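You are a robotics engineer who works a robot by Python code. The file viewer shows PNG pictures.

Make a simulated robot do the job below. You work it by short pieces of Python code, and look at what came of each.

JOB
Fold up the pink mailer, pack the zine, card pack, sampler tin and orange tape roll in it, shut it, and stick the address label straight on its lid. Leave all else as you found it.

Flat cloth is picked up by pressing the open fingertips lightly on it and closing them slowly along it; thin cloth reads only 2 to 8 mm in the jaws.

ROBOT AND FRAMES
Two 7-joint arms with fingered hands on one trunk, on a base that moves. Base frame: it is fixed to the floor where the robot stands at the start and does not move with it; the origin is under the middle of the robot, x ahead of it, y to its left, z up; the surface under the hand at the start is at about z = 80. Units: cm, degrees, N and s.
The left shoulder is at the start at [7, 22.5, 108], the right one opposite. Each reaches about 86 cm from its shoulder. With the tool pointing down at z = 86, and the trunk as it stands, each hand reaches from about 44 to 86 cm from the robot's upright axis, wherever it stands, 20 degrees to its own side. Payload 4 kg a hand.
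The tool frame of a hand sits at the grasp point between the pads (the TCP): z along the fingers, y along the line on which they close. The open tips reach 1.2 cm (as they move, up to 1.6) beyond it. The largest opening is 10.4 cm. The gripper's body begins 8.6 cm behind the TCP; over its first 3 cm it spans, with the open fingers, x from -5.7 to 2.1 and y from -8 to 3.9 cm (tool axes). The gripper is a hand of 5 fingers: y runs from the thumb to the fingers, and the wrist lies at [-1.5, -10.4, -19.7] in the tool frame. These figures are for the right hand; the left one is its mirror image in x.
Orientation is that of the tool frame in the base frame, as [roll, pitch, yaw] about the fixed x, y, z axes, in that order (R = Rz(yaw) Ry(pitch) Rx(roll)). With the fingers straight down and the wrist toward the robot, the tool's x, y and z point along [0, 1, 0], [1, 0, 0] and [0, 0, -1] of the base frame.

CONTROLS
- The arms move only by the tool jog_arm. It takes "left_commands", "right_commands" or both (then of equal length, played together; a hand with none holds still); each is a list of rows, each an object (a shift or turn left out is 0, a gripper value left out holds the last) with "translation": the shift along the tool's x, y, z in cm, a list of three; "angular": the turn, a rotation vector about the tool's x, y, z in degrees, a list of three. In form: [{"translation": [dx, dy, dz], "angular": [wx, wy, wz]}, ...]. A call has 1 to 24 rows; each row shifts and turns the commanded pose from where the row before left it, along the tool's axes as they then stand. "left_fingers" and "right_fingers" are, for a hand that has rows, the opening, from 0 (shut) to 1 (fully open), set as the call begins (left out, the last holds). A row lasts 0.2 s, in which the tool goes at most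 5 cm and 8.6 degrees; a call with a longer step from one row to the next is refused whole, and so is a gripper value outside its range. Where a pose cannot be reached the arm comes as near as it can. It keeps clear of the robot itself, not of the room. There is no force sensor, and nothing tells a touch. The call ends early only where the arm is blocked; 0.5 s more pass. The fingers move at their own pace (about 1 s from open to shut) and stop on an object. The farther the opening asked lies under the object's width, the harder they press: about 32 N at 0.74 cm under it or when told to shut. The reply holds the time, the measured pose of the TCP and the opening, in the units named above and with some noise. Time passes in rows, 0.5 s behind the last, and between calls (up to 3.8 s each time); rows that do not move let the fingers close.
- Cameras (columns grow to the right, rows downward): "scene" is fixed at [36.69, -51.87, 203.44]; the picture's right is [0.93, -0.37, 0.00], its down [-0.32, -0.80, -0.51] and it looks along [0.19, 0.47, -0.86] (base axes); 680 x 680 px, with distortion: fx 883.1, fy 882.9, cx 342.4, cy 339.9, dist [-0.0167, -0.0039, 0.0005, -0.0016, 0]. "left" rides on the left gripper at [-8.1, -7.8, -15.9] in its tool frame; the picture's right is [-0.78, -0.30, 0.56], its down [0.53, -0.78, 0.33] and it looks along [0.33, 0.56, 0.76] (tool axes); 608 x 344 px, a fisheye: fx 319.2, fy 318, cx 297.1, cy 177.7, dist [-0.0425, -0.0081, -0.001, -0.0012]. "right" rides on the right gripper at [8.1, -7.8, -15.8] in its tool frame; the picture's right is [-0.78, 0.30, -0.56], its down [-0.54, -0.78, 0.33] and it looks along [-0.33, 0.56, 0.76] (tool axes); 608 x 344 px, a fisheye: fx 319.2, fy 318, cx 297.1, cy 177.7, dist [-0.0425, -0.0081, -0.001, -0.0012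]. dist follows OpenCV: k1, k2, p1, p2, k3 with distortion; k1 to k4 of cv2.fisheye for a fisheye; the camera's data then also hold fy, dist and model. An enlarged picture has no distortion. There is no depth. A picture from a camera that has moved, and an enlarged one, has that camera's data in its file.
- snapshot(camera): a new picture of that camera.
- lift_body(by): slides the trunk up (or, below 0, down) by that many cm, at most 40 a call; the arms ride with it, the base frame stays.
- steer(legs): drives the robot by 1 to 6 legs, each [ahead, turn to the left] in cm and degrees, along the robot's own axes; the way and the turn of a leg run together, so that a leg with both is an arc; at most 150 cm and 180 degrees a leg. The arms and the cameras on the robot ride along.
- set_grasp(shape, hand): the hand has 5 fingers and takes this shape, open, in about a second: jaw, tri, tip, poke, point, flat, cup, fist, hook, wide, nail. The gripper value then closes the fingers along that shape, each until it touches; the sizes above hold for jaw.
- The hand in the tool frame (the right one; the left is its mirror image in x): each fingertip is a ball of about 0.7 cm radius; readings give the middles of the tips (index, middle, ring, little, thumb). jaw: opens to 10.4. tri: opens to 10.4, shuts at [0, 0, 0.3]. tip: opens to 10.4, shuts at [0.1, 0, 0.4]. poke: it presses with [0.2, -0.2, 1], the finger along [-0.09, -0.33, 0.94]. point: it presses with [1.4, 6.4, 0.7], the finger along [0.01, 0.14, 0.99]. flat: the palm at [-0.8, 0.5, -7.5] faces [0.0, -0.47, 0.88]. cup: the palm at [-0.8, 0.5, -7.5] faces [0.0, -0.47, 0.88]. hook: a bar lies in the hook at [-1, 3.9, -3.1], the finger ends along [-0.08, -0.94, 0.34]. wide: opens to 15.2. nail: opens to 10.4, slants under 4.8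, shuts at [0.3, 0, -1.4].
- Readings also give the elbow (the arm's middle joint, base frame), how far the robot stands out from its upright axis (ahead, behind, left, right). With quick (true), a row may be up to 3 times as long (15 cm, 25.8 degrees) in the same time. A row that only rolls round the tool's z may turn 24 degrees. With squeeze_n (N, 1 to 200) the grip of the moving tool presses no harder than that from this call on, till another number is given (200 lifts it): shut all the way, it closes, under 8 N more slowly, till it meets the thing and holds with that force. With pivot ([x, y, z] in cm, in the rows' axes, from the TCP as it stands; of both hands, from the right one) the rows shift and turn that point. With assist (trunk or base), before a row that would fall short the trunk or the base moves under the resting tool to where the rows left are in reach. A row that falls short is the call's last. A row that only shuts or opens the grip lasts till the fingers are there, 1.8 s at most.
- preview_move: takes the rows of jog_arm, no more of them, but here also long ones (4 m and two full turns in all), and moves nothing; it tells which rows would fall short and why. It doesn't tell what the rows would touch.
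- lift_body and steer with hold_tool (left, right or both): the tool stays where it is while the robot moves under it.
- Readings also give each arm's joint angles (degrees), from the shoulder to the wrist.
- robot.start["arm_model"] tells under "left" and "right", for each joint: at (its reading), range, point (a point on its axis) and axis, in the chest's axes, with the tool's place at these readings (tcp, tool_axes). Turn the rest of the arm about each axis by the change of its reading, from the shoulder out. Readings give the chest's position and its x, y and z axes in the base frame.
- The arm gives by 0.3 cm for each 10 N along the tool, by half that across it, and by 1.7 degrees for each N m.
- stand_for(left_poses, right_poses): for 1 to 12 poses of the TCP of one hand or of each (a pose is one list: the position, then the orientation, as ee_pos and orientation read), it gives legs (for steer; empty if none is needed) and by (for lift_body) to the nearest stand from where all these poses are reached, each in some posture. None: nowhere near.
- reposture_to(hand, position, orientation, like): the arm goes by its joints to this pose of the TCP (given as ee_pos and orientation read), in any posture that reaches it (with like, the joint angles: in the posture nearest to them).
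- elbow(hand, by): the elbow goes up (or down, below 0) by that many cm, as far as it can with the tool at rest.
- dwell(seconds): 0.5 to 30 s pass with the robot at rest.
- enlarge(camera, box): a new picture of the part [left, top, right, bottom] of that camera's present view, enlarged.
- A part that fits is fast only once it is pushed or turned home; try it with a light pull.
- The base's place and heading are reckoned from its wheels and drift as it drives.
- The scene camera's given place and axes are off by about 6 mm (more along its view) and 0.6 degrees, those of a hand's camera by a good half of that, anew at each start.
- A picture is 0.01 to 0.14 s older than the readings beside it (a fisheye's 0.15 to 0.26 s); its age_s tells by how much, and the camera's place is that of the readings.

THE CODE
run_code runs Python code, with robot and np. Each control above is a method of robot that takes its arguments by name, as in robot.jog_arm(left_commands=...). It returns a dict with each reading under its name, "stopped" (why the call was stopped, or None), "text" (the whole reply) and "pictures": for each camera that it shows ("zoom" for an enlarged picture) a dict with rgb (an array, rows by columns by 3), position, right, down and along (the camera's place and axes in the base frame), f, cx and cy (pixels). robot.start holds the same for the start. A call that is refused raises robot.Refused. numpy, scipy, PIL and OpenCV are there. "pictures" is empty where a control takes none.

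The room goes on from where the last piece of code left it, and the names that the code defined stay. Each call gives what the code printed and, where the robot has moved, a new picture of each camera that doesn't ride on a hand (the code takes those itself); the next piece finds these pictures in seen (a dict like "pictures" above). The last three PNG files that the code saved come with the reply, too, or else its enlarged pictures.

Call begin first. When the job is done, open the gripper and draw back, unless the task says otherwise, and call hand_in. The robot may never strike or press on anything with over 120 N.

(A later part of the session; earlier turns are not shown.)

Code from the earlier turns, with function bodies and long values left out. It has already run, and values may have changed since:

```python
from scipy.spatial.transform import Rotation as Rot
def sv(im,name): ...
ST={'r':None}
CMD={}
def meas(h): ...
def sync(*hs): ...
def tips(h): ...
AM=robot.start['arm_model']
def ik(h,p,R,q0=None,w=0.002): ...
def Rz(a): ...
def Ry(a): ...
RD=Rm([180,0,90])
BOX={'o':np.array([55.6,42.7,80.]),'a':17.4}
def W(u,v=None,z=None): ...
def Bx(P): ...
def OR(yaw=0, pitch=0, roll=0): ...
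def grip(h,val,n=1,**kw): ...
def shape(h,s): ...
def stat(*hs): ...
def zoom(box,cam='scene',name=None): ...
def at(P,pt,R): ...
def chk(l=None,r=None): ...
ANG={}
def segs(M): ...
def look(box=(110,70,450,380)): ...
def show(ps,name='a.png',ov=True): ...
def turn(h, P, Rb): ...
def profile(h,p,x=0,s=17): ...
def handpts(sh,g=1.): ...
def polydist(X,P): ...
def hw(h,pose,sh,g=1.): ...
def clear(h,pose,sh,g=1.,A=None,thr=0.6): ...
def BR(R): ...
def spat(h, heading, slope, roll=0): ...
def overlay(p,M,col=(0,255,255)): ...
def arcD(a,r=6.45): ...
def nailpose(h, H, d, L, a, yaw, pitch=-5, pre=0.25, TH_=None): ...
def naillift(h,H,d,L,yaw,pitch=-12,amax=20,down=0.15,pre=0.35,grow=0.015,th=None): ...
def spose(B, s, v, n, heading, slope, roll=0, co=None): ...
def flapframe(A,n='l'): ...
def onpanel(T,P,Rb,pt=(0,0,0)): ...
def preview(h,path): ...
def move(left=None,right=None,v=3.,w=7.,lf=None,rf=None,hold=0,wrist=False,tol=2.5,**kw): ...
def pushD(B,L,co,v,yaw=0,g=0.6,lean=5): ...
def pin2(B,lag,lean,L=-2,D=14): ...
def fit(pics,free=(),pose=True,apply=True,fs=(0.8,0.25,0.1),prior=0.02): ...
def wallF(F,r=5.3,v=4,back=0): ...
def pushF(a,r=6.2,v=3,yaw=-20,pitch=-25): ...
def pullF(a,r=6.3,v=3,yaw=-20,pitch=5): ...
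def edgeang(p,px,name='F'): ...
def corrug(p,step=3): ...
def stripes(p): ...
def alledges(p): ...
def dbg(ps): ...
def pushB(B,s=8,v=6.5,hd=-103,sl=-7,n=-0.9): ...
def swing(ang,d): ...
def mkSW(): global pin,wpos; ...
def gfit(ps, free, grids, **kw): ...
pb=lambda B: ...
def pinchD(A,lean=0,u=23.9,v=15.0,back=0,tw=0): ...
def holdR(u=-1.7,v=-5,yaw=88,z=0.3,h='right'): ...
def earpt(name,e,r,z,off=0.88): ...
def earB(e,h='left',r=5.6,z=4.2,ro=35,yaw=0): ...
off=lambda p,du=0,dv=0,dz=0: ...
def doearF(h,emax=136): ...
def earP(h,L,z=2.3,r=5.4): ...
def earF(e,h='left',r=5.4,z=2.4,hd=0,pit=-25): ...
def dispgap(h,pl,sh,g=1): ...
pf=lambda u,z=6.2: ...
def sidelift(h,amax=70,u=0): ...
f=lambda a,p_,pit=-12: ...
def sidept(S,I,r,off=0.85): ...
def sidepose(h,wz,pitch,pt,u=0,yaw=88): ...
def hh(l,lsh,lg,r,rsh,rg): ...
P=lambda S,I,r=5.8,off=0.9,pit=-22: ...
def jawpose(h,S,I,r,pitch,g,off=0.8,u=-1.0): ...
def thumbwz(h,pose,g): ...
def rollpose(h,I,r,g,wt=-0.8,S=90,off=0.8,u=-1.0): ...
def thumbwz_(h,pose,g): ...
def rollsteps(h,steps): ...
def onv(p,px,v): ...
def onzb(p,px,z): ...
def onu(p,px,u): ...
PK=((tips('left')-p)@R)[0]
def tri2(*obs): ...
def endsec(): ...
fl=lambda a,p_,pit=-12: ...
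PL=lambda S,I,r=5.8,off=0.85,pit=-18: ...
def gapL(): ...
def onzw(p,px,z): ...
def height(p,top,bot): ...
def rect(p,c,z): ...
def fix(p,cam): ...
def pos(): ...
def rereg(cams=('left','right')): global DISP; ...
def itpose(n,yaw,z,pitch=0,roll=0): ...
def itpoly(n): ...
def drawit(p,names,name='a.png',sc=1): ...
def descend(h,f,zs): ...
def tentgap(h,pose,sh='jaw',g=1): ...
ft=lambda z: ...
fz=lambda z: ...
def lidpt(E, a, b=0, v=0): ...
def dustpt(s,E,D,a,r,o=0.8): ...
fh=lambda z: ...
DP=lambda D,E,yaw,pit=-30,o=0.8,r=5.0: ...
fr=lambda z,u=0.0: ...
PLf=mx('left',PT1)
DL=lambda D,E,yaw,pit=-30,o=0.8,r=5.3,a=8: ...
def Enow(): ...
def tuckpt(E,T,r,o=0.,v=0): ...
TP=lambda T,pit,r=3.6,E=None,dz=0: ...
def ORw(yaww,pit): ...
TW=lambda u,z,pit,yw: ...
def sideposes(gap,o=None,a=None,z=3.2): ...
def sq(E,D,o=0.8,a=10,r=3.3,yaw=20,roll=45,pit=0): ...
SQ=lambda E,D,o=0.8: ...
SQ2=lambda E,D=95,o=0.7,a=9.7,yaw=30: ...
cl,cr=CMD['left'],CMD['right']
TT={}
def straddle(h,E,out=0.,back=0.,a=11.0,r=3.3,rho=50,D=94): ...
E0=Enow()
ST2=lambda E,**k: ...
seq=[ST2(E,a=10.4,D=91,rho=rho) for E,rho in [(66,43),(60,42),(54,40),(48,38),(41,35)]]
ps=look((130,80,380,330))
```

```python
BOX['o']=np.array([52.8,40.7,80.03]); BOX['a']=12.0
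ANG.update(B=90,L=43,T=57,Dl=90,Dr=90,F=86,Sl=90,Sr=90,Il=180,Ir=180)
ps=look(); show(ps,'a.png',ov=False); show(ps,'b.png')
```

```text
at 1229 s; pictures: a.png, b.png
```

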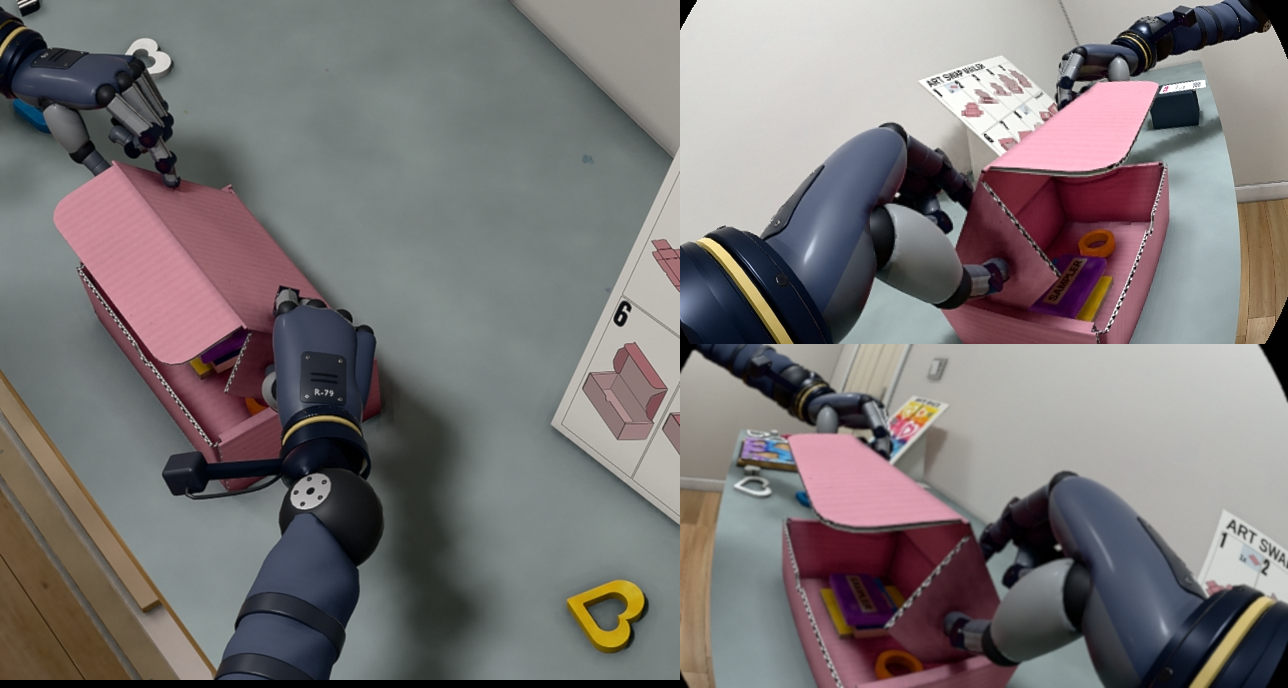

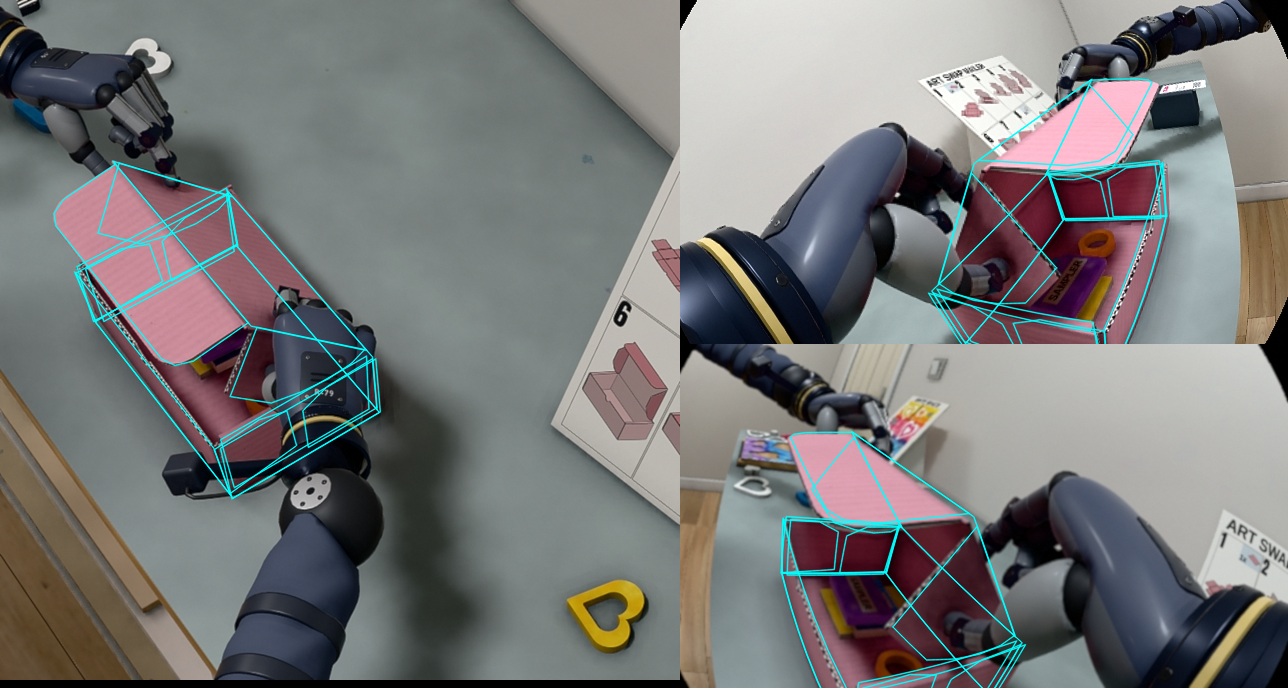

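```python
fit(ps,('L','T','F'),fs=(0.25,0.1)); print(BOX,Enow()); show(ps,'b.png'); stat(); pos()
zl=zoom((280,150,520,344),'left'); zr=zoom((100,150,380,344),'right')
print(zl['rgb'].shape, zr['rgb'].shape)
sv(zl['rgb'],'a.png'); sv(zr['rgb'],'c.png')
```

```text
fit d [-0.15 -0.04 -0.96] {'L': 44.0, 'T': 58.7, 'F': 85.5} med 0.16
{'o': array([52.66, 40.63, 80.03]), 'a': np.float64(11.042652469655119)} 45.966339300725046
left tip w 3.49 tcp [-0.34 10.19 13.76] y [ 0.54 -0.55  0.64] z [ 0.15 -0.68 -0.72] q [37.4, 59.4, -61.8, 97.1, -21.5, 28.0, 94.8] elb [-33.  46.  30.]
   idx [ 1.05  8.6  15.  ] mid [-0.48 13.99 16.5 ] thb [-1.65 11.38 12.03]
right tip w 3.36 tcp [ -0.04 -10.16  13.68] y [0.55 0.53 0.65] z [ 0.14  0.7  -0.7 ] q [26.0, 43.6, -45.5, 100.5, 116.5, -24.9, -52.2] elb [-32. -49.  22.]
   idx [ 1.3  -8.59 14.96] mid [ -0.23 -14.25  16.5 ] thb [ -1.39 -11.28  11.84]
robot [3.12, 25.99, 11.5] box-frame [-51.4  -4.9] 0.5 chest z 43.790000000000006
(608, 608, 3) (608, 608, 3)
at 1229 s; pictures: b.png, a.png, c.png
```

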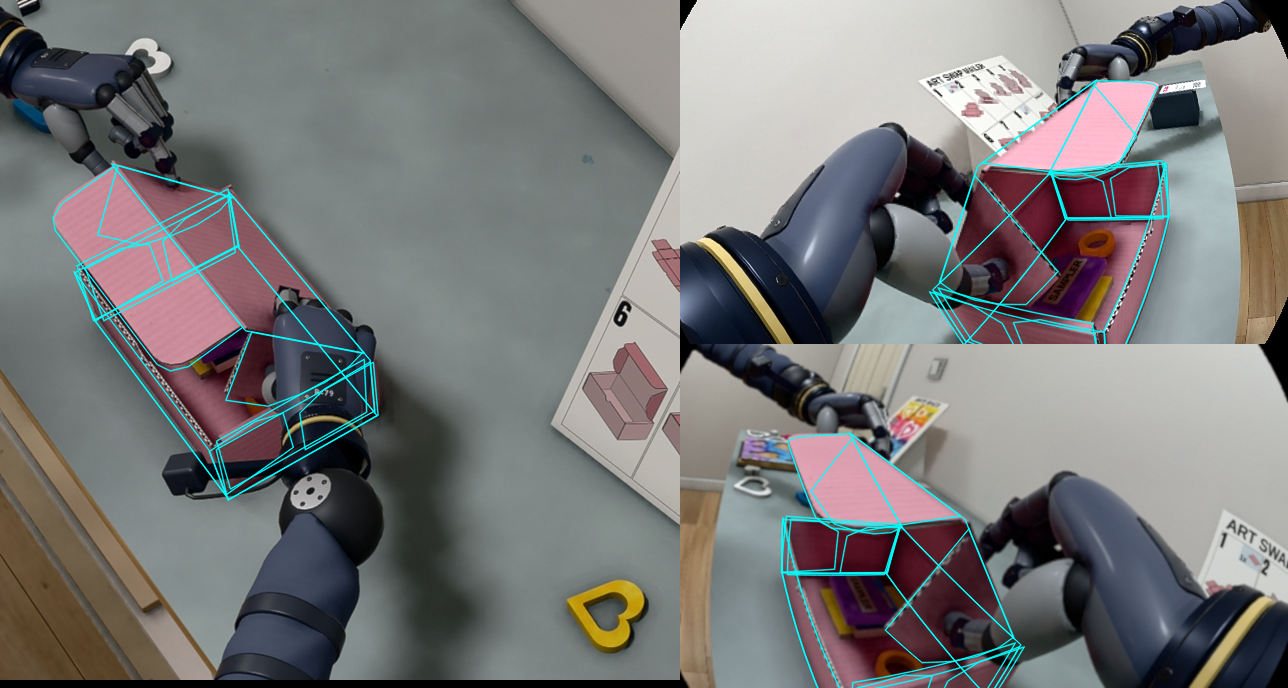

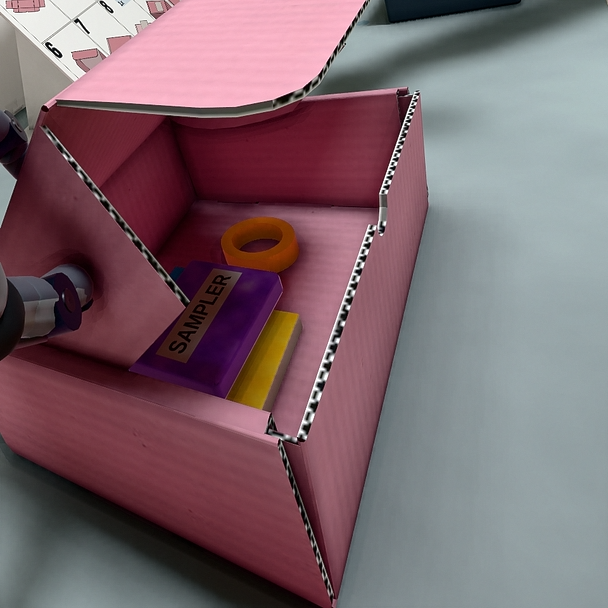

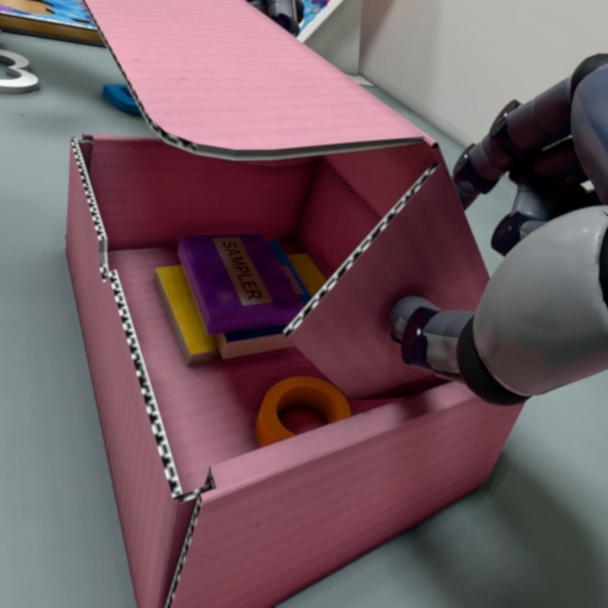

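```python
for h,p in zip(('left','right'),ST2(44.5,a=9.8,D=91,rho=35)):
    print(h,np.round(Bx(p[0]),2),np.round(Bx(CMD[h][0]),2),np.degrees(Rot.from_matrix(p[1].T@CMD[h][1]).magnitude()))
for E,a in((41,10.0),(37,10.3),(34,10.6)):
    l,r=ST2(E,a=a,D=91,rho=35); A=dict(ANG,L=90-E)
    print(E,clear('left',l,'tip',0.33,A),clear('right',r,'tip',0.33,A)); chk(l,r)
```

```text
left [-0.42 10.   13.88] [-0.16 10.04 13.78] 3.6388805110468914
right [ -0.48 -10.11  13.82] [  0.13 -10.06  13.72] 3.6388805110468896
41 {'L:idx': 0.5, 'L:idxT': -0.1, 'Dl:thbT': -0.1} {'L:idx': 0.5, 'L:idxT': -0.1, 'Dr:thbT': -0.1}
gap 26.6 (5, 5) | L [ 37  60 -62  97 -21  29  94] 0.0 low 14.6 | R [ 25  45 -46 103 116 -22 -52] 0.0 low 14.3
37 {'L:idx': 0.5, 'L:idxT': -0.1, 'Dl:thbT': -0.1} {'L:idx': 0.5, 'L:idxT': -0.1, 'Dr:thbT': -0.1}
gap 26.6 (5, 5) | L [ 32  60 -58  98 -20  29  88] 0.0 low 13.9 | R [ 20  43 -42 104 117 -23 -59] 0.0 low 13.7
34 {'L:idx': 0.5, 'L:idxT': -0.1, 'Dl:thbT': -0.1} {'L:idx': 0.5, 'L:idxT': -0.1, 'Dr:thbT': -0.1}
gap 26.6 (5, 5) | L [ 28  59 -54  99 -19  29  83] 0.0 low 13.4 | R [ 17  42 -39 104 117 -23 -64] 0.0 low 13.1
at 1229 s; pictures: none, as the robot has not moved
```

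```python
P=[ST2(E,a=a,D=91,rho=35) for E,a in((41,10.0),(37,10.3),(34,10.6))]
move(left=[p[0] for p in P],right=[p[1] for p in P],v=0.4,w=1.5,hold=2)
ANG['L']=90-35.5
ps=look(); fit(ps,('L','T','F'),fs=(0.4,0.2,0.1)); print(BOX,Enow()); show(ps,'b.png'); stat()
```

```text
fit d [-1.26 -0.06 -1.07] {'L': 51.4, 'T': 55.6, 'F': 86.1} med 0.09
{'o': array([51.44, 40.33, 80.03]), 'a': np.float64(9.970527565898287)} 38.62553760259918
left tip w 3.44 tcp [-1.06 10.21 12.96] y [ 0.46 -0.55  0.69] z [ 0.23 -0.68 -0.7 ] q [28.7, 59.4, -55.1, 99.1, -18.9, 29.1, 82.6] elb [-35.  45.  28.]
   idx [ 0.18  8.6  14.35] mid [-1.51 13.99 15.68] thb [-2.15 11.4  11.09]
right tip w 3.38 tcp [ -0.87 -10.2   12.7 ] y [0.46 0.54 0.71] z [ 0.22  0.7  -0.68] q [17.0, 42.9, -40.1, 104.2, 119.0, -23.2, -65.0] elb [-34. -50.  20.]
   idx [ 0.3  -8.62 14.13] mid [ -1.34 -14.3   15.48] thb [ -1.93 -11.38  10.82]
at 1231 s; pictures: scene, b.png
```

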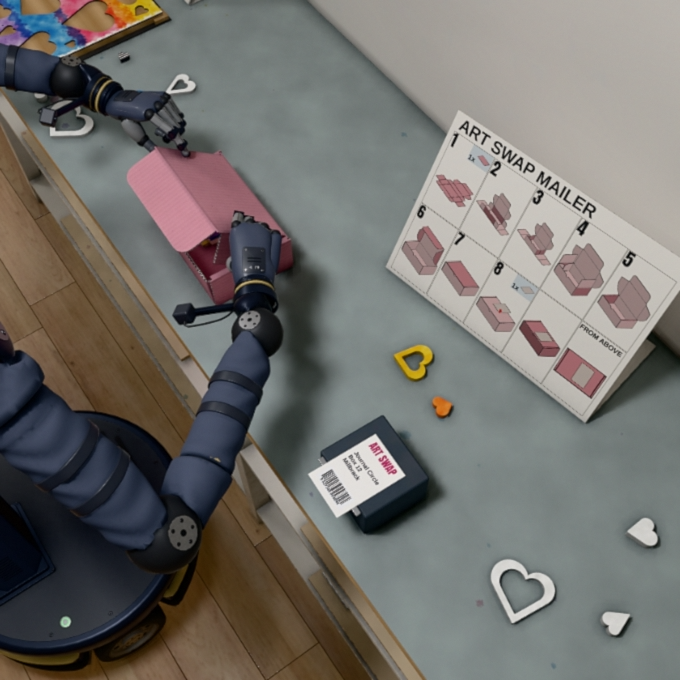

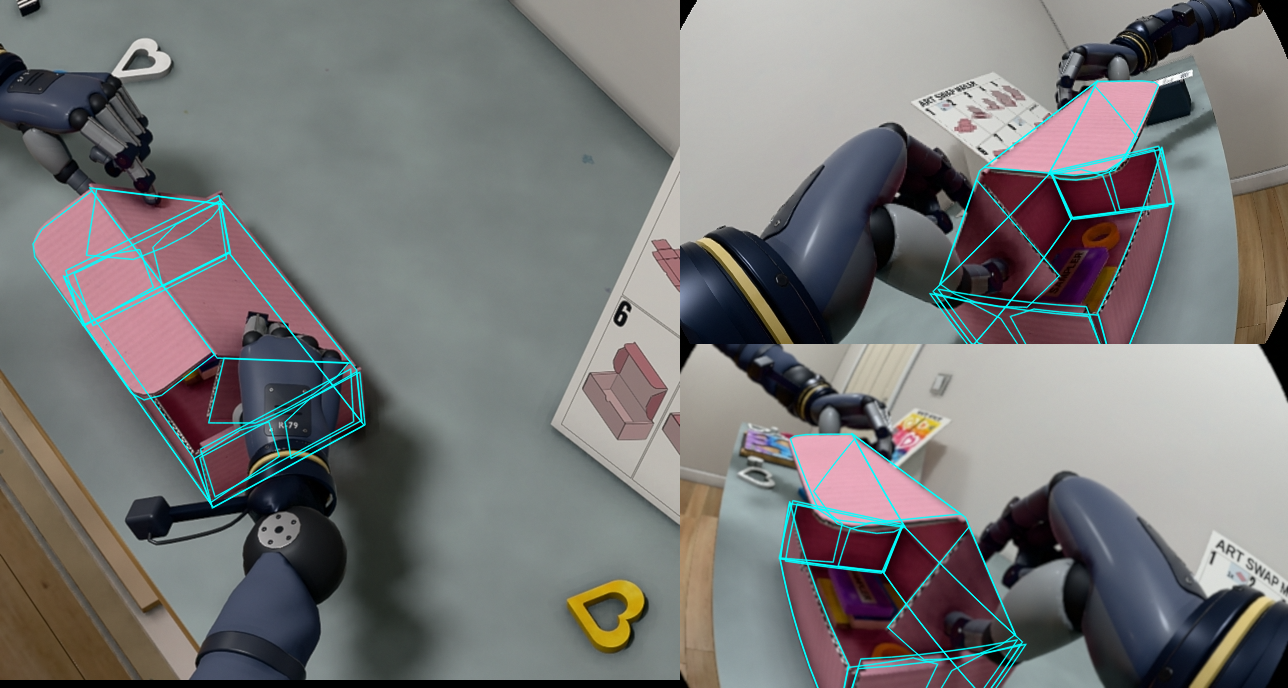

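```python
print({h:AM[h]['range'] for h in AM})
pos()
def jawtips(g):
    S,N=handpts('jaw',g); return {n:S[i,:3] for i,n in enumerate(N) if n.endswith('T')}
for g in(1,0.8,0.6): print(g,jawtips(g))
```

```text
{'left': [[-66.0, 170.0], [-23.0, 147.0], [-147.0, 147.0], [2.0, 144.0], [-164.0, 164.0], [-115.0, 115.0], [-172.0, 172.0]], 'right': [[-66.0, 170.0], [-23.0, 147.0], [-147.0, 147.0], [2.0, 144.0], [-164.0, 164.0], [-115.0, 115.0], [-172.0, 172.0]]}
robot [3.12, 25.99, 11.5] box-frame [-50.1  -5.8] 1.5 chest z 43.83
1 {'idxT': array([0.6 , 5.85, 0.35]), 'midT': array([-1.1 ,  5.85,  0.4 ]), 'rngT': array([-2.8 ,  5.85,  0.  ]), 'litT': array([-4.3,  5.7, -1.9]), 'thbT': array([ 0. , -5.9,  0.2])}
0.8 {'idxT': array([0.6 , 4.82, 0.35]), 'midT': array([-1.1 ,  4.82,  0.4 ]), 'rngT': array([-2.8 ,  4.82,  0.  ]), 'litT': array([-4.3 ,  4.76, -1.76]), 'thbT': array([ 0.  , -4.88,  0.2 ])}
0.6 {'idxT': array([0.6 , 3.79, 0.35]), 'midT': array([-1.1 ,  3.79,  0.4 ]), 'rngT': array([-2.8 ,  3.79,  0.  ]), 'litT': array([-4.3 ,  3.82, -1.62]), 'thbT': array([ 0.  , -3.86,  0.2 ])}
at 1231 s; pictures: none, as the robot has not moved
```

```python
G=0.75
def tuckpose(E,T,r=3.8,gap=0.3,o=0.78,v=0.5,g=G):
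    th=np.array([0,-0.8-5.2*g,0.25]); d=1.5+10.4*g; t=np.radians(T)
    bT=-r*np.sin(t)+o*np.cos(t); pl=np.degrees(np.arcsin((0.78+gap+0.15-bT)/d))
    return at(tuckpt(E,T,r,o,v),th,OR(0,E-pl))
path=[(38.6,56),(38.6,70),(36,85),(32,97),(28,102),(24,102),(20,100)]
for E,T in path:
    p=tuckpose(E,T); A=dict(ANG,L=90-E,T=T); q,e=ik('right',*p)
    print(E,T,np.round(Bx(p[0]),1),'tip',np.round(tuckpt(E,T,6.9)[[0,2]],1),clear('right',p,'jaw',G,A),np.round(q),round(e,2))
res=[]
for yaw in(-45,-60,-75,-90):
  for pit in(-40,-25,-10,5):
    for roll in(-30,-15,0,15,30):
        l=at((8.3,2.0,5.3),PLf,OR(yaw,pit,roll)); c=clear('left',l,'point',1,ANG,thr=0.9)
        c={k:v for k,v in c.items() if not(k=='B:idxT' or (k=='B:idx' and v>0.05) or (k in('L:idx','L:idxT') and v>0.25))}
        if c: continue
        g_=min(hh(l,'point',1,tuckpose(E,T),'jaw',G) for E,T in path[::3]); q,e=ik('left',*l)
        if e<0.1 and g_>1.5: print(yaw,pit,roll,'hh',g_,np.round(q),clear('left',l,'point',1,ANG,thr=0.9))
```

```text
38.6 56 [-3.2  0.5 15.4] tip [-10.5  14.6] {'L:idxT': 0.2, 'L:midT': 0.2, 'L:rngT': 0.6, 'T:thbT': -0.1} [  48.    2.  -56.  101.   22. -112.   63.] 0.0
38.6 70 [-2.9  0.5 14.8] tip [-9.8 13.1] {'L:idxT': 0.2, 'L:midT': 0.2, 'L:rngT': 0.5, 'T:thbT': -0.1} [  43.    1.  -55.  103.   14. -111.   60.] 0.0
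36 85 [-2.7  0.5 13.7] tip [-8.8 10.9] {'L:idxT': 0.2, 'L:midT': 0.2, 'L:rngT': 0.5, 'T:thb': 0.5, 'T:thbT': -0.1} [  36.   -1.  -53.  105.    1. -108.   54.] 0.0
32 97 [-2.5  0.5 12.5] tip [-7.8  9.1] {'L:idxT': 0.2, 'L:midT': 0.2, 'L:rngT': 0.5, 'T:thb': 0.4, 'T:thbT': -0.1} [  23.   -9.  -44.  106.  162.  101. -140.] 0.0
28 102 [-2.5  0.5 11.7] tip [-7.3  7.8] {'L:idxT': 0.2, 'L:midT': 0.2, 'L:rngT': 0.5, 'T:thb': 0.3, 'T:thbT': -0.2} [  23.   -4.  -50.  107.  162.   98. -134.] 0.0
24 102 [-2.8  0.5 11. ] tip [-7.3  6.8] {'L:idxT': 0.2, 'L:midT': 0.2, 'L:rngT': 0.5, 'T:thb': 0.3, 'T:thbT': -0.2} [  23.   -2.  -53.  108.  160.   96. -130.] 0.0
20 100 [-3.1  0.5 10.3] tip [-7.4  5.8] {'L:idxT': 0.2, 'L:midT': 0.2, 'L:rngT': 0.5, 'T:thb': 0.3, 'T:thbT': -0.1} [  18.   -2.  -53.  109.  152.   91. -131.] 0.0
at 1231 s; pictures: none, as the robot has not moved
```

```python
for yaw in(-45,-60,-75,-90):
  for pit in(-30,-10,10):
    for roll in(-30,0,30):
        l=at((8.35,2.0,5.6),PLf,OR(yaw,pit,roll)); c=clear('left',l,'point',1,ANG,thr=0.3)
        g_=min(hh(l,'point',1,tuckpose(E,T),'jaw',G) for E,T in path[::3]); q,e=ik('left',*l)
        print(yaw,pit,roll,'hh',g_,np.round(q),round(e,1),c)
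```

```text
3, 'L:thbT': 0.1, 'L:bulge': -1.1, 'Bl:midT': 0.1, 'Bl:rng': -0.2, 'Bl:rngT': -0.7, 'Bl:lit': -0.8, 'Bl:litT': 0.1, 'Dl:mid': -0.1, 'Dl:midT': -0.9, 'Dl:rng': 0.1, 'Dl:rngT': 0.1, 'Dl:thb': 0.0, 'Dl:bulge': -1.1, 'Sl:rng': 0.1, 'Sl:rngT': -0.7, 'Sl:lit': -0.7, 'Sl:litT': -0.2, 'Il:midT': -0.4, 'Il:rng': -0.6, 'Il:rngT': -0.4, 'Il:lit': -0.2}
-45 -10 0 hh 3.6 [  31.   37.  -46.   96. -126.   47.  170.] 0.0 {'B:idx': -0.6, 'B:idxT': -0.1, 'B:mid': -0.5, 'B:rng': -0.7, 'B:lit': -0.8, 'L:idx': -0.6, 'L:mid': -0.7, 'L:midT': -0.4, 'L:rng': -0.9, 'L:rngT': -0.7, 'L:lit': -0.8, 'L:bulge': -1.1, 'L:palm': -0.0, 'Bl:lit': -0.1, 'Dl:midT': 0.2, 'Dl:rng': -0.5, 'Dl:rngT': -0.7, 'Dl:lit': -0.5, 'Dl:bulge': -0.4, 'Dl:palm': -0.0, 'Sl:lit': 0.2, 'Il:lit': -0.2}
-45 -10 30 hh 0.6 [ 53.  44. -86. 107.   6. -47.  33.] 0.0 {'B:idx': -0.9, 'B:idxT': -0.0, 'L:idx': -0.8, 'L:mid': -0.8, 'L:midT': 0.1, 'L:rng': -0.8, 'L:rngT': -0.6, 'L:lit': 0.2, 'L:palm': -1.6, 'L:wrist': -3.0, 'T:palm': -0.1, 'T:wrist': -3.1, 'T:cam': 0.1, 'Dl:palm': -1.3, 'Dl:wrist': -2.3}
-45 10 -30 hh 5.7 [ 72.  34. -96.  64. -55.  54. 152.] 0.0 {'B:idx': 0.1, 'B:idxT': -0.2, 'B:mid': -0.7, 'B:rng': -0.0, 'B:thbT': -0.1, 'L:mid': -0.8, 'L:rng': 0.1, 'L:thb': -0.9, 'L:thbT': -0.4}
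-45 10 0 hh 0.2 [  37.   24.  -38.   91. -135.   80.  170.] 0.0 {'B:idx': -0.1, 'B:idxT': -0.2, 'L:idx': 0.0, 'L:mid': -0.1, 'L:thb': -0.8, 'L:thbT': -0.8}
-45 10 30 hh -1.9 [ 61.  33. -86. 105.  25. -73.  26.] 0.0 {'B:idx': -0.7, 'B:idxT': -0.1, 'L:idx': -0.8, 'L:mid': -0.7, 'L:midT': 0.1, 'L:thbT': 0.3, 'L:bulge': -1.8}
-60 -30 -30 hh 6.5 [ 47.  38. -74.  62. -28.  45. 105.] 0.0 {'B:idx': -0.1, 'B:idxT': -0.2, 'B:mid': -0.7, 'B:rng': -0.8, 'B:rngT': -0.6, 'B:lit': 0.2, 'L:idx': 0.0, 'L:palm': 0.1, 'Bl:midT': -0.4, 'Bl:rng': -0.2, 'Bl:rngT': -0.6, 'Bl:lit': 0.2, 'Bl:thb': 0.0, 'Bl:bulge': -0.6, 'Dl:thb': -0.6, 'Dl:bulge': 0.2, 'Dl:palm': 0.1, 'Sl:midT': -0.1, 'Sl:rng': 0.2, 'Sl:rngT': -0.8, 'Sl:lit': 0.2, 'Sl:litT': 0.1, 'Sl:bulge': -1.0, 'Sl:palm': 0.1, 'Il:mid': 0.2, 'Il:midT': -0.8, 'Il:rng': -0.2, 'Il:rngT': -0.2, 'Il:thb': -0.3, 'Il:bulge': -0.3}
-60 -30 0 hh 5.6 [ 45.  44. -74.  77. -36.  25.  87.] 0.0 {'B:idx': -0.7, 'B:idxT': -0.0, 'B:mid': -0.9, 'B:rng': -0.4, 'B:rngT': -0.6, 'L:idx': -0.8, 'L:mid': -0.3, 'L:palm': -0.8, 'Bl:midT': -0.4, 'Bl:rng': -0.2, 'Bl:rngT': -0.6, 'Bl:thb': 0.1, 'Bl:bulge': -0.8, 'Dl:midT': -0.3, 'Dl:thb': -0.5, 'Dl:bulge': -0.4, 'Dl:palm': -0.8, 'Sl:midT': -0.0, 'Sl:rng': 0.0, 'Sl:rngT': -0.8, 'Sl:bulge': -1.5, 'Il:mid': 0.1, 'Il:midT': -0.7, 'Il:rng': -0.0, 'Il:rngT': -0.1, 'Il:thb': -0.3, 'Il:bulge': -0.8}
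-60 -30 30 hh 4.0 [ 39.  46. -70.  88. -43.   8.  64.] 0.0 {'B:idx': -0.9, 'B:idxT': 0.1, 'B:mid': -0.9, 'B:rng': -0.8, 'B:rngT': 0.2, 'L:idx': -0.4, 'L:mid': -0.8, 'L:rng': -0.8, 'L:rngT': -0.2, 'L:palm': -1.0, 'Bl:midT': 0.0, 'Bl:rng': 0.0, 'Bl:rngT': 0.1, 'Bl:thb': 0.1, 'Bl:bulge': -0.8, 'Dl:mid': -0.2, 'Dl:midT': -0.9, 'Dl:rng': -0.8, 'Dl:rngT': -0.2, 'Dl:thb': -0.5, 'Dl:bulge': -0.9, 'Dl:palm': -1.0, 'Sl:rng': 0.3, 'Sl:rngT': -0.0, 'Sl:bulge': -1.4, 'Il:mid': 0.3, 'Il:midT': -0.4, 'Il:rng': -0.3, 'Il:rngT': -0.1, 'Il:thb': -0.2, 'Il:bulge': -1.4}
-60 -10 -30 hh 6.4 [ 62.  34. -86.  58. -43.  54. 125.] 0.0 {'B:idx': 0.1, 'B:idxT': -0.2, 'B:mid': -0.7, 'B:midT': -0.5, 'B:thb': 0.1, 'B:thbT': -0.5, 'L:mid': -0.1, 'L:midT': -0.3, 'L:thb': -0.4, 'L:thbT': -0.4, 'Bl:midT': -0.3, 'Dl:mid': 0.2, 'Dl:midT': -0.1, 'Dl:thb': -0.8, 'Sl:midT': -0.1, 'Il:mid': 0.2, 'Il:midT': -0.2, 'Il:thb': 0.2}
-60 -10 0 hh 4.9 [ 59.  44. -83.  85. -84.  31. 143.] 0.0 {'B:idx': -0.4, 'B:idxT': -0.1, 'B:mid': -0.7, 'B:rng': 0.2, 'L:idx': -0.4, 'L:mid': -0.7, 'L:midT': -0.1, 'L:rng': 0.2, 'L:thb': 0.2, 'L:thbT': 0.0, 'L:bulge': -1.1, 'Dl:mid': 0.1, 'Dl:midT': -0.0, 'Dl:rng': 0.3, 'Dl:thb': -0.2, 'Dl:bulge': -1.1}
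-60 -10 30 hh 2.1 [  73.   45. -109.  101.    8.  -24.   38.] 0.0 {'B:idx': -0.9, 'B:idxT': 0.0, 'L:idx': -0.9, 'L:mid': -0.9, 'L:midT': -0.8, 'L:rng': 0.3, 'L:bulge': -0.2, 'L:palm': -1.5, 'L:wrist': -0.3, 'T:cam': -0.2, 'Dl:bulge': -0.5, 'Dl:palm': -1.4, 'Dl:wrist': -0.3}
-60 10 -30 hh 6.5 [ 72.  23. -93.  43. -52.  72. 133.] 0.0 {'B:idx': 0.2, 'B:idxT': -0.2, 'B:thb': 0.1, 'B:thbT': 0.0, 'L:thb': -0.1, 'L:thbT': 0.0}
-60 10 0 hh 3.5 [  66.   36.  -81.   83. -100.   56.  162.] 0.0 {'B:idx': -0.1, 'B:idxT': -0.1, 'L:idx': 0.1, 'L:thb': -0.8, 'L:thbT': -0.6}
-60 10 30 hh -0.4 [ 68.  38. -93. 104.  32. -57.  14.] 0.0 {'B:idx': -0.7, 'B:idxT': -0.0, 'L:idx': -0.9, 'L:mid': 0.1, 'L:thb': -0.2, 'L:thbT': 0.1, 'L:bulge': -1.3}
-75 -30 -30 hh 7.2 [ 54.  24. -74.  33. -32.  72.  99.] 0.0 {'B:idx': 0.1, 'B:idxT': -0.1, 'B:mid': 0.0, 'B:midT': 0.2, 'B:thb': -0.2, 'B:thbT': -0.6, 'Bl:midT': 0.2, 'Bl:thb': -0.9, 'Bl:bulge': 0.2, 'Dl:thb': 0.1, 'Sl:midT': 0.2, 'Sl:thb': -0.6, 'Sl:bulge': -0.2, 'Il:thb': -0.6}
-75 -30 0 hh 6.3 [ 50.  35. -71.  58. -37.  50.  81.] 0.0 {'B:idx': -0.3, 'B:idxT': 0.0, 'B:mid': 0.3, 'B:midT': 0.1, 'B:thb': -0.2, 'B:thbT': -0.4, 'L:idx': -0.3, 'Bl:midT': 0.1, 'Bl:thb': -0.9, 'Bl:bulge': -0.0, 'Dl:thb': 0.2, 'Sl:midT': 0.1, 'Sl:thb': -0.5, 'Sl:bulge': -0.4, 'Il:thb': -0.6, 'Il:bulge': 0.3}
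-75 -30 30 hh 5.1 [ 41.  40. -63.  73. -42.  34.  56.] 0.0 {'B:idx': -0.7, 'B:idxT': 0.2, 'B:mid': -0.1, 'B:midT': -0.6, 'B:thb': -0.2, 'B:thbT': -0.2, 'L:idx': -0.9, 'L:mid': 0.1, 'L:midT': -0.3, 'L:palm': -0.9, 'Bl:midT': -0.4, 'Bl:thb': -0.9, 'Bl:bulge': -0.3, 'Dl:midT': -0.1, 'Dl:thb': 0.2, 'Dl:palm': -0.8, 'Sl:midT': -0.1, 'Sl:thb': -0.5, 'Sl:bulge': -0.7, 'Il:midT': -0.3, 'Il:thb': -0.7, 'Il:bulge': -0.0}
-75 -10 -30 hh 7.2 [ 65.  18. -84.  27. -44.  79. 109.] 0.0 {'B:idx': 0.2, 'B:idxT': -0.1, 'B:thb': -0.9, 'B:thbT': -0.4, 'L:thb': -0.9, 'L:thbT': -0.3, 'Dl:thb': -0.3, 'Sl:thb': 0.3, 'Il:thb': 0.2}
-75 -10 0 hh 5.6 [ 65.  38. -87.  70. -59.  43. 111.] 0.0 {'B:idx': -0.1, 'B:idxT': -0.0, 'B:thb': -0.3, 'B:thbT': -0.5, 'L:idx': -0.1, 'L:thb': -0.9, 'L:thbT': -0.5, 'Dl:thb': -0.6}
-75 -10 30 hh 3.4 [  41.   43.  -60.   92. -108.   32.  122.] 0.0 {'B:idx': -0.8, 'B:idxT': 0.1, 'B:mid': -0.0, 'L:idx': -0.8, 'L:mid': -0.1, 'L:thb': 0.3, 'L:bulge': -1.3, 'L:palm': 0.1, 'Dl:thb': -0.6, 'Dl:bulge': -1.4, 'Dl:palm': 0.1}
-75 10 -30 hh 7.1 [ 72.   3. -92.   7. -55.  91. 110.] 0.9 {'B:idxT': -0.1}
-75 10 0 hh 5.2 [ 74.  32. -92.  72. -81.  55. 137.] 0.0 {'B:idx': -0.0, 'B:idxT': -0.0, 'B:thbT': 0.1, 'L:idx': 0.2, 'L:thb': -0.2, 'L:thbT': -0.2}
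-75 10 30 hh 1.1 [  42.   35.  -56.  100. -141.   60.  149.] 0.0 {'B:idx': -0.7, 'B:idxT': 0.0, 'L:idx': -0.9, 'L:thb': -0.9, 'L:thbT': -0.2, 'L:bulge': -0.5}
-90 -30 -30 hh 7.3 [ 61.  10. -75.   7. -39.  92.  90.] 3.1 {'B:idx': 0.2, 'B:idxT': -0.1, 'B:thb': -0.5, 'B:thbT': -0.1, 'Bl:thb': 0.1, 'Sl:thb': -0.1}
-90 -30 0 hh 6.8 [ 58.  19. -73.  25. -38.  77.  68.] 0.0 {'B:idx': 0.0, 'B:idxT': 0.0, 'B:thb': -0.4, 'B:thbT': -0.4, 'L:idx': 0.2, 'Bl:thb': -0.1, 'Sl:thb': -0.2, 'Sl:bulge': 0.2, 'Il:thb': 0.3}
-90 -30 30 hh 5.9 [ 50.  31. -66.  52. -40.  57.  47.] 0.0 {'B:idx': -0.8, 'B:idxT': 0.2, 'B:thb': -0.3, 'B:thbT': -0.5, 'B:bulge': 0.3, 'L:idx': -0.9, 'Bl:thb': -0.2, 'Bl:bulge': 0.3, 'Sl:thb': -0.3, 'Sl:bulge': -0.1, 'Il:thb': 0.3}
-90 -10 -30 hh 7.3 [ 68.   7. -88.   7. -46.  93.  95.] 3.2 {'B:idxT': -0.1}
-90 -10 0 hh 6.1 [ 66.  28. -84.  51. -53.  62.  91.] 0.0 {'B:idx': 0.0, 'B:idxT': 0.0, 'B:thb': -0.4, 'B:thbT': -0.4, 'L:idx': 0.2, 'L:thb': -0.3, 'L:thbT': -0.3}
-90 -10 30 hh 4.4 [ 58.  42. -81.  79. -64.  32.  82.] 0.0 {'B:idx': -0.9, 'B:idxT': 0.2, 'B:thb': -0.7, 'B:thbT': -0.5, 'L:idx': -0.9, 'L:thb': -0.9, 'L:thbT': -0.2, 'L:bulge': 0.2, 'Dl:thb': -0.7, 'Dl:bulge': 0.2, 'Sl:thb': 0.3, 'Il:thb': 0.0}
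-90 10 -30 hh 7.2 [ 73.   1. -92.   7. -60.  95. 100.] 3.9 {'B:idxT': -0.0}
-90 10 0 hh 5.4 [ 76.  26. -95.  60. -70.  61. 114.] 0.0 {'B:idx': 0.0, 'B:idxT': 0.0, 'B:thbT': 0.2, 'L:idx': 0.2, 'L:thbT': 0.2}
-90 10 30 hh 2.3 [  51.   39.  -66.   93. -120.   50.  129.] 0.0 {'B:idx': -0.7, 'B:idxT': 0.1, 'B:thbT': 0.1, 'L:idx': -0.9, 'L:thb': -0.9, 'L:thbT': -0.6}
at 1231 s; pictures: none, as the robot has not moved
```

```python
res=[]
RP=[tuckpose(E,T) for E,T in path[::3]]
for sh_,pt in(('point',PLf),('poke',PK)):
 for yaw in(-40,-55,-70,-85):
  for pit in(-30,-15,0,15,30):
    for roll in(-40,-25,-10,5):
        l=at((8.4,2.0,5.8),pt,OR(yaw,pit,roll)); c=clear('left',l,sh_,1,ANG,thr=1.5)
        oth=min([v for k,v in c.items() if 'idx' not in k]+[1.5]); ix=min([v for k,v in c.items() if k.endswith(':idx')]+[1.5])
        if oth<0.3 or ix<0.05: continue
        g_=min(hh(l,sh_,1,p,'jaw',G) for p in RP)
        if g_<2: continue
        q,e=ik('left',*l)
        if e<0.1: res.append((sh_,yaw,pit,roll,oth,ix,g_,np.round(q).astype(int).tolist()))
for r_ in res: print(r_)
```

```text
('point', -40, 30, -40, 0.8, 0.4, 6.4, [72, 10, -94, 19, -52, 89, 143])
('point', -40, 30, -25, 0.8, 0.3, 5.3, [79, 22, -102, 52, -61, 71, 162])
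('point', -55, 15, -40, 0.4, 0.4, 6.8, [70, 11, -90, 17, -50, 88, 129])
('point', -55, 15, -25, 0.3, 0.2, 6.0, [75, 26, -97, 54, -58, 66, 144])
('point', -55, 30, -25, 1.2, 0.3, 6.0, [78, 11, -101, 32, -60, 82, 141])
('point', -55, 30, -10, 0.8, 0.2, 2.6, [83, 20, -103, 60, -76, 69, 160])
('point', -70, 15, -25, 0.8, 0.3, 6.5, [75, 13, -96, 31, -57, 80, 123])
('point', -70, 15, -10, 0.4, 0.2, 5.7, [78, 26, -98, 61, -71, 62, 138])
('point', -70, 30, -10, 1.1, 0.2, 3.7, [83, 15, -104, 51, -73, 73, 142])
('point', -85, 15, -10, 0.8, 0.2, 6.2, [78, 18, -98, 47, -65, 71, 117])
('point', -85, 30, -10, 1.3, 0.2, 4.7, [82, 9, -105, 41, -71, 78, 123])
('poke', -40, 0, -40, 0.3, 0.8, 5.8, [68, 28, -93, 56, -40, 47, 148])
('poke', -40, 15, -40, 0.9, 0.9, 6.2, [70, 15, -93, 33, -46, 69, 148])
('poke', -40, 15, -25, 0.7, 0.8, 3.3, [77, 21, -102, 55, -58, 53, 162])
('poke', -40, 30, -25, 1.2, 0.8, 5.8, [76, 5, -101, 27, -59, 75, 155])
('poke', -40, 30, -10, 0.8, 0.8, 2.4, [87, 8, -124, 49, -56, 57, 170])
('poke', -55, 0, -40, 0.6, 0.8, 6.2, [67, 16, -88, 33, -43, 69, 134])
('poke', -55, 0, -25, 0.3, 0.6, 4.7, [72, 25, -95, 57, -51, 50, 141])
('poke', -55, 15, -25, 0.9, 0.7, 4.1, [75, 14, -98, 41, -56, 66, 143])
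('poke', -70, -15, -40, 0.3, 0.7, 6.5, [65, 8, -80, 13, -40, 82, 115])
('poke', -70, 0, -25, 0.5, 0.5, 5.8, [71, 16, -91, 39, -50, 67, 124])
('poke', -70, 15, -25, 1.0, 0.5, 5.0, [74, 1, -96, 17, -57, 81, 123])
('poke', -85, -15, -25, 0.3, 0.4, 6.2, [67, 7, -83, 15, -44, 83, 100])
('poke', -85, 0, -10, 0.3, 0.2, 4.7, [73, 19, -93, 51, -58, 63, 114])
at 1231 s; pictures: none, as the robot has not moved
```

```python
def tuckpose(E,T,r=3.8,gap=0.3,o=0.78,v=0.,g=G,yaw=20):
    th=np.array([0,-0.8-5.2*g,0.25]); d=1.5+10.4*g; t=np.radians(T)
    bT=-r*np.sin(t)+o*np.cos(t); pl=np.degrees(np.arcsin((0.78+gap+0.15-bT)/d))
    R=Rz(BOX['a'])@Ry(E)@Rz(yaw)@Ry(-pl)@RD
    return at(tuckpt(E,T,r,o,v),th,R)
LB=lambda gap=0.,v=1.5,z=5.8:at((8.25+gap,v,z),PK,OR(-48,10,-32))
print('L',clear('left',LB(),'poke',1,ANG,thr=1.2),np.round(ik('left',*LB())[0]))
for yaw in(0,15,25,35):
    q0=None
    for E,T in path[::2]+[(2,92)]:
        p=tuckpose(E,T,yaw=yaw); A=dict(ANG,L=90-E,T=T); q,e=ik('right',*p,q0); q0=q
        print(yaw,E,T,np.round(q),round(e,2),hh(LB(),'poke',1,p,'jaw',G),clear('right',p,'jaw',G,A,thr=0.45) if E>5 else '')
```

```text
L {'B:idx': 0.6, 'B:idxT': 0.0, 'B:thb': 0.7, 'L:idx': 1.0, 'L:idxT': 1.1, 'L:thb': 0.7} [ 72.  19. -96.  45. -50.  61. 147.]
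0 38.6 56 [  47.    3.  -56.  101.   23. -112.   63.] 0.0 5.7 {'L:idxT': 0.2, 'L:midT': 0.2, 'T:thbT': -0.1}
0 36 85 [  45.    6.  -62.  106.   14. -107.   66.] 0.0 6.2 {'L:idxT': 0.2, 'L:midT': 0.2, 'T:thbT': -0.1}
0 28 102 [  43.    8.  -68.  108.    3. -102.   70.] 0.0 5.5 {'L:idxT': 0.2, 'L:midT': 0.2, 'T:thb': 0.3, 'T:thbT': -0.2}
0 20 100 [ 41.  10. -75. 110.  -7. -99.  75.] 0.0 5.8 {'L:idxT': 0.2, 'L:midT': 0.2, 'T:thb': 0.3, 'T:thbT': -0.1}
0 2 92 [ 37.  12. -88. 106. -31. -94.  87.] 0.0 6.7 
15 38.6 56 [  45.    7.  -52.  105.   30. -101.   54.] 0.0 5.3 {'L:idxT': 0.2, 'L:midT': 0.2, 'T:thbT': -0.1}
15 36 85 [ 41.  10. -57. 110.  20. -94.  57.] 0.0 5.8 {'L:idxT': 0.2, 'L:midT': 0.2, 'T:thbT': -0.1}
15 28 102 [ 38.  13. -62. 112.   8. -87.  60.] 0.0 5.2 {'L:idxT': 0.2, 'L:midT': 0.2, 'T:thb': 0.3, 'T:thbT': -0.2}
15 20 100 [ 34.  15. -67. 114.  -4. -82.  63.] 0.0 5.6 {'L:idxT': 0.2, 'L:midT': 0.2, 'T:thb': 0.3, 'T:thbT': -0.1}
15 2 92 [ 28.  18. -78. 111. -32. -73.  74.] 0.0 6.6 
25 38.6 56 [ 44.  10. -51. 106.  37. -92.  48.] 0.0 5.1 {'L:idxT': 0.2, 'L:midT': 0.2, 'T:thbT': -0.1}
25 36 85 [ 39.  13. -54. 110.  26. -85.  50.] 0.0 5.4 {'L:idxT': 0.2, 'L:midT': 0.2, 'T:thbT': -0.1}
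25 28 102 [ 35.  16. -58. 113.  15. -77.  51.] 0.0 5.1 {'L:idxT': 0.2, 'L:midT': 0.2, 'T:thb': 0.3, 'T:thbT': -0.1}
25 20 100 [ 31.  18. -62. 115.   2. -71.  53.] 0.0 5.5 {'L:idxT': 0.2, 'L:midT': 0.2, 'T:thb': 0.3, 'T:thbT': -0.1}
25 2 92 [ 21.  20. -69. 112. -28. -58.  62.] 0.0 6.4 
35 38.6 56 [ 44.  14. -51. 105.  45. -83.  42.] 0.0 4.9 {'L:idxT': 0.2, 'L:midT': 0.2, 'T:thbT': -0.1}
35 36 85 [ 38.  17. -52. 110.  35. -75.  43.] 0.0 5.1 {'L:idxT': 0.2, 'L:midT': 0.2, 'T:thbT': -0.1}
35 28 102 [ 33.  19. -55. 112.  24. -67.  42.] 0.0 4.9 {'L:idxT': 0.2, 'L:midT': 0.2, 'T:thb': 0.2, 'T:thbT': -0.1}
35 20 100 [ 29.  20. -57. 115.  12. -61.  43.] 0.0 5.4 {'L:idxT': 0.2, 'L:midT': 0.2, 'T:thb': 0.3, 'T:thbT': -0.1}
35 2 92 [ 16.  20. -59. 113. -17. -45.  45.] 0.0 6.4
at 1231 s; pictures: none, as the robot has not moved
```

```python
tuckpose.__defaults__=(3.8,0.3,0.78,0.,G,18)
p0=CMD['right']
move(right=[off(p0,0.5,-1.2,0.6)],v=0.4)
move(right=[off(p0,1,-4,3),off(p0,1,-7,10)],v=2)
ps=look(); fit(ps,('L','T','F','Dr'),fs=(0.4,0.2,0.1)); print(BOX,Enow()); show(ps,'b.png')
```

```text
right off by [-0.42 -0.15  0.11] 0.5
fit d [-0.13  0.16  0.22] {'L': 51.6, 'T': 54.7, 'F': 87.0, 'Dr': 87.3} med 0.10
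{'o': array([51.28, 40.47, 80.03]), 'a': np.float64(10.18995703586707)} 38.42926896899998
at 1234 s; pictures: scene, b.png
```

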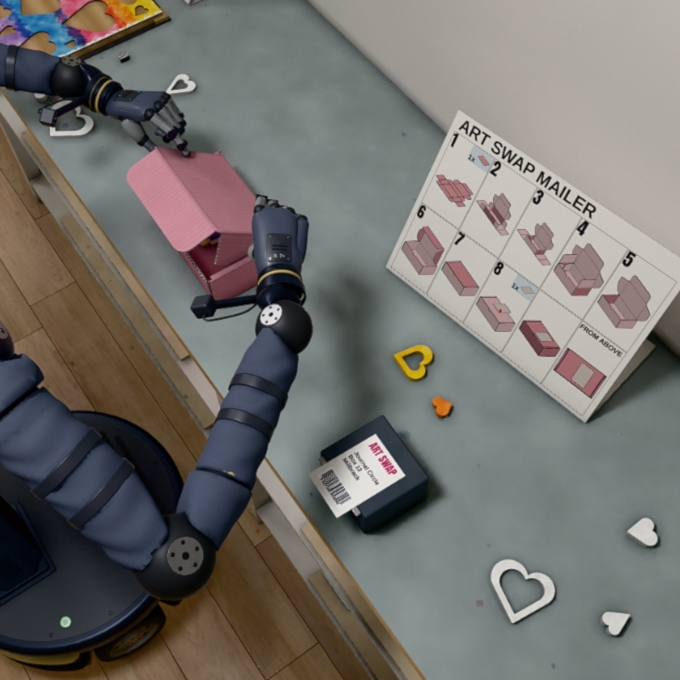

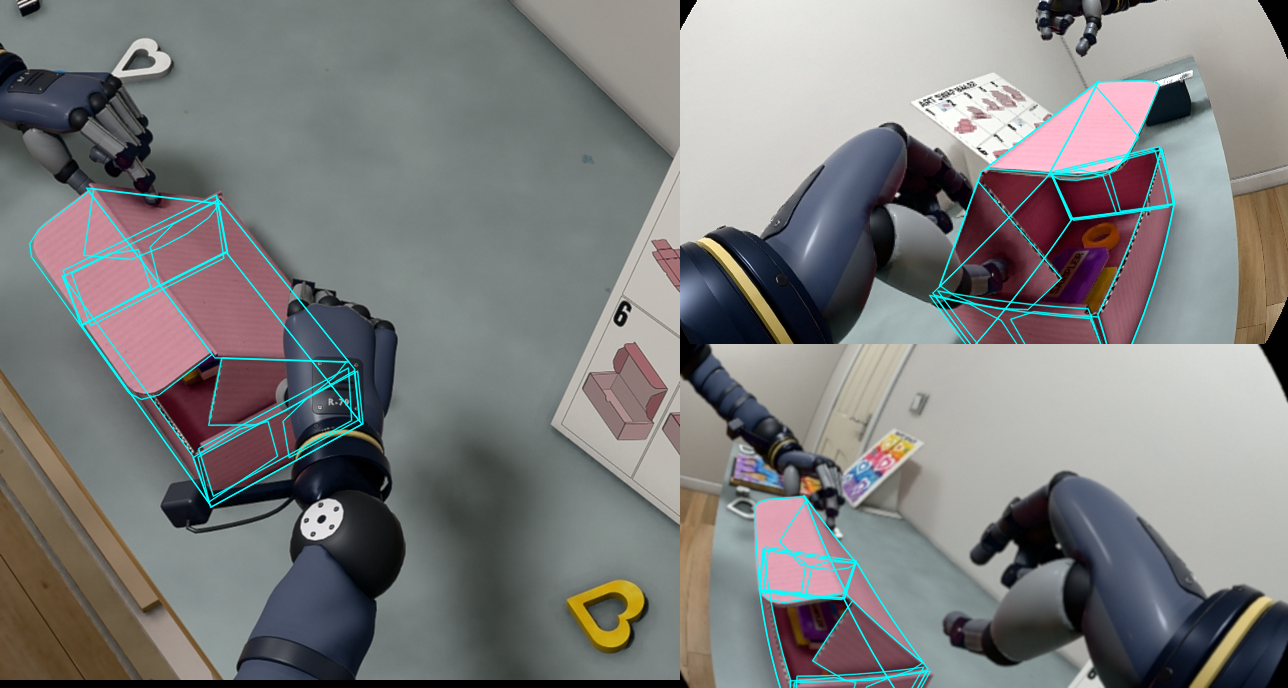

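```python
shape('right','jaw'); sync('right')
ps0=tuckpose(38.4,55)
print(hh(CMD['left'],'tip',0.33,ps0,'jaw',G)); chk(None,ps0)
move(right=[off(ps0,0,-9,8)],v=2.5,w=7,rf=G,wrist=False)
move(right=[off(ps0,0,0,5),off(ps0,0,0,1.5)],v=1.5)
stat('right'); print(np.array(ST['r']['right_fingertips']))
ps=look(); show(ps,'b.png',ov=False)
```

```text
3.5
gap 11.0 (5, 5) | L [ 28  59 -55  99 -18  29  82] 0.0 low 13.4 | R [ 48  10 -56 105  36 -96  57] 0.0 low 17.9
right off by [ 0.38  0.4  -0.09] 0.5
right jaw w 7.9 tcp [-2.97  1.18 16.98] y [ 0.94  0.28 -0.2 ] z [-0.24  0.13 -0.96] q [65.5, 17.6, -73.5, 105.4, 49.6, -84.7, 69.6] elb [-13. -36.  31.]
   idx [ 1.11  3.1  15.77] mid [ 1.49  1.45 15.44] thb [-7.41 -0.05 17.69]
[[ 0.6   4.62  0.41]
 [-1.12  4.58  0.43]
 [-2.89  4.7  -0.02]
 [-4.25  4.68 -1.41]
 [ 0.05 -4.65  0.24]]
at 1240 s; pictures: scene, b.png
```

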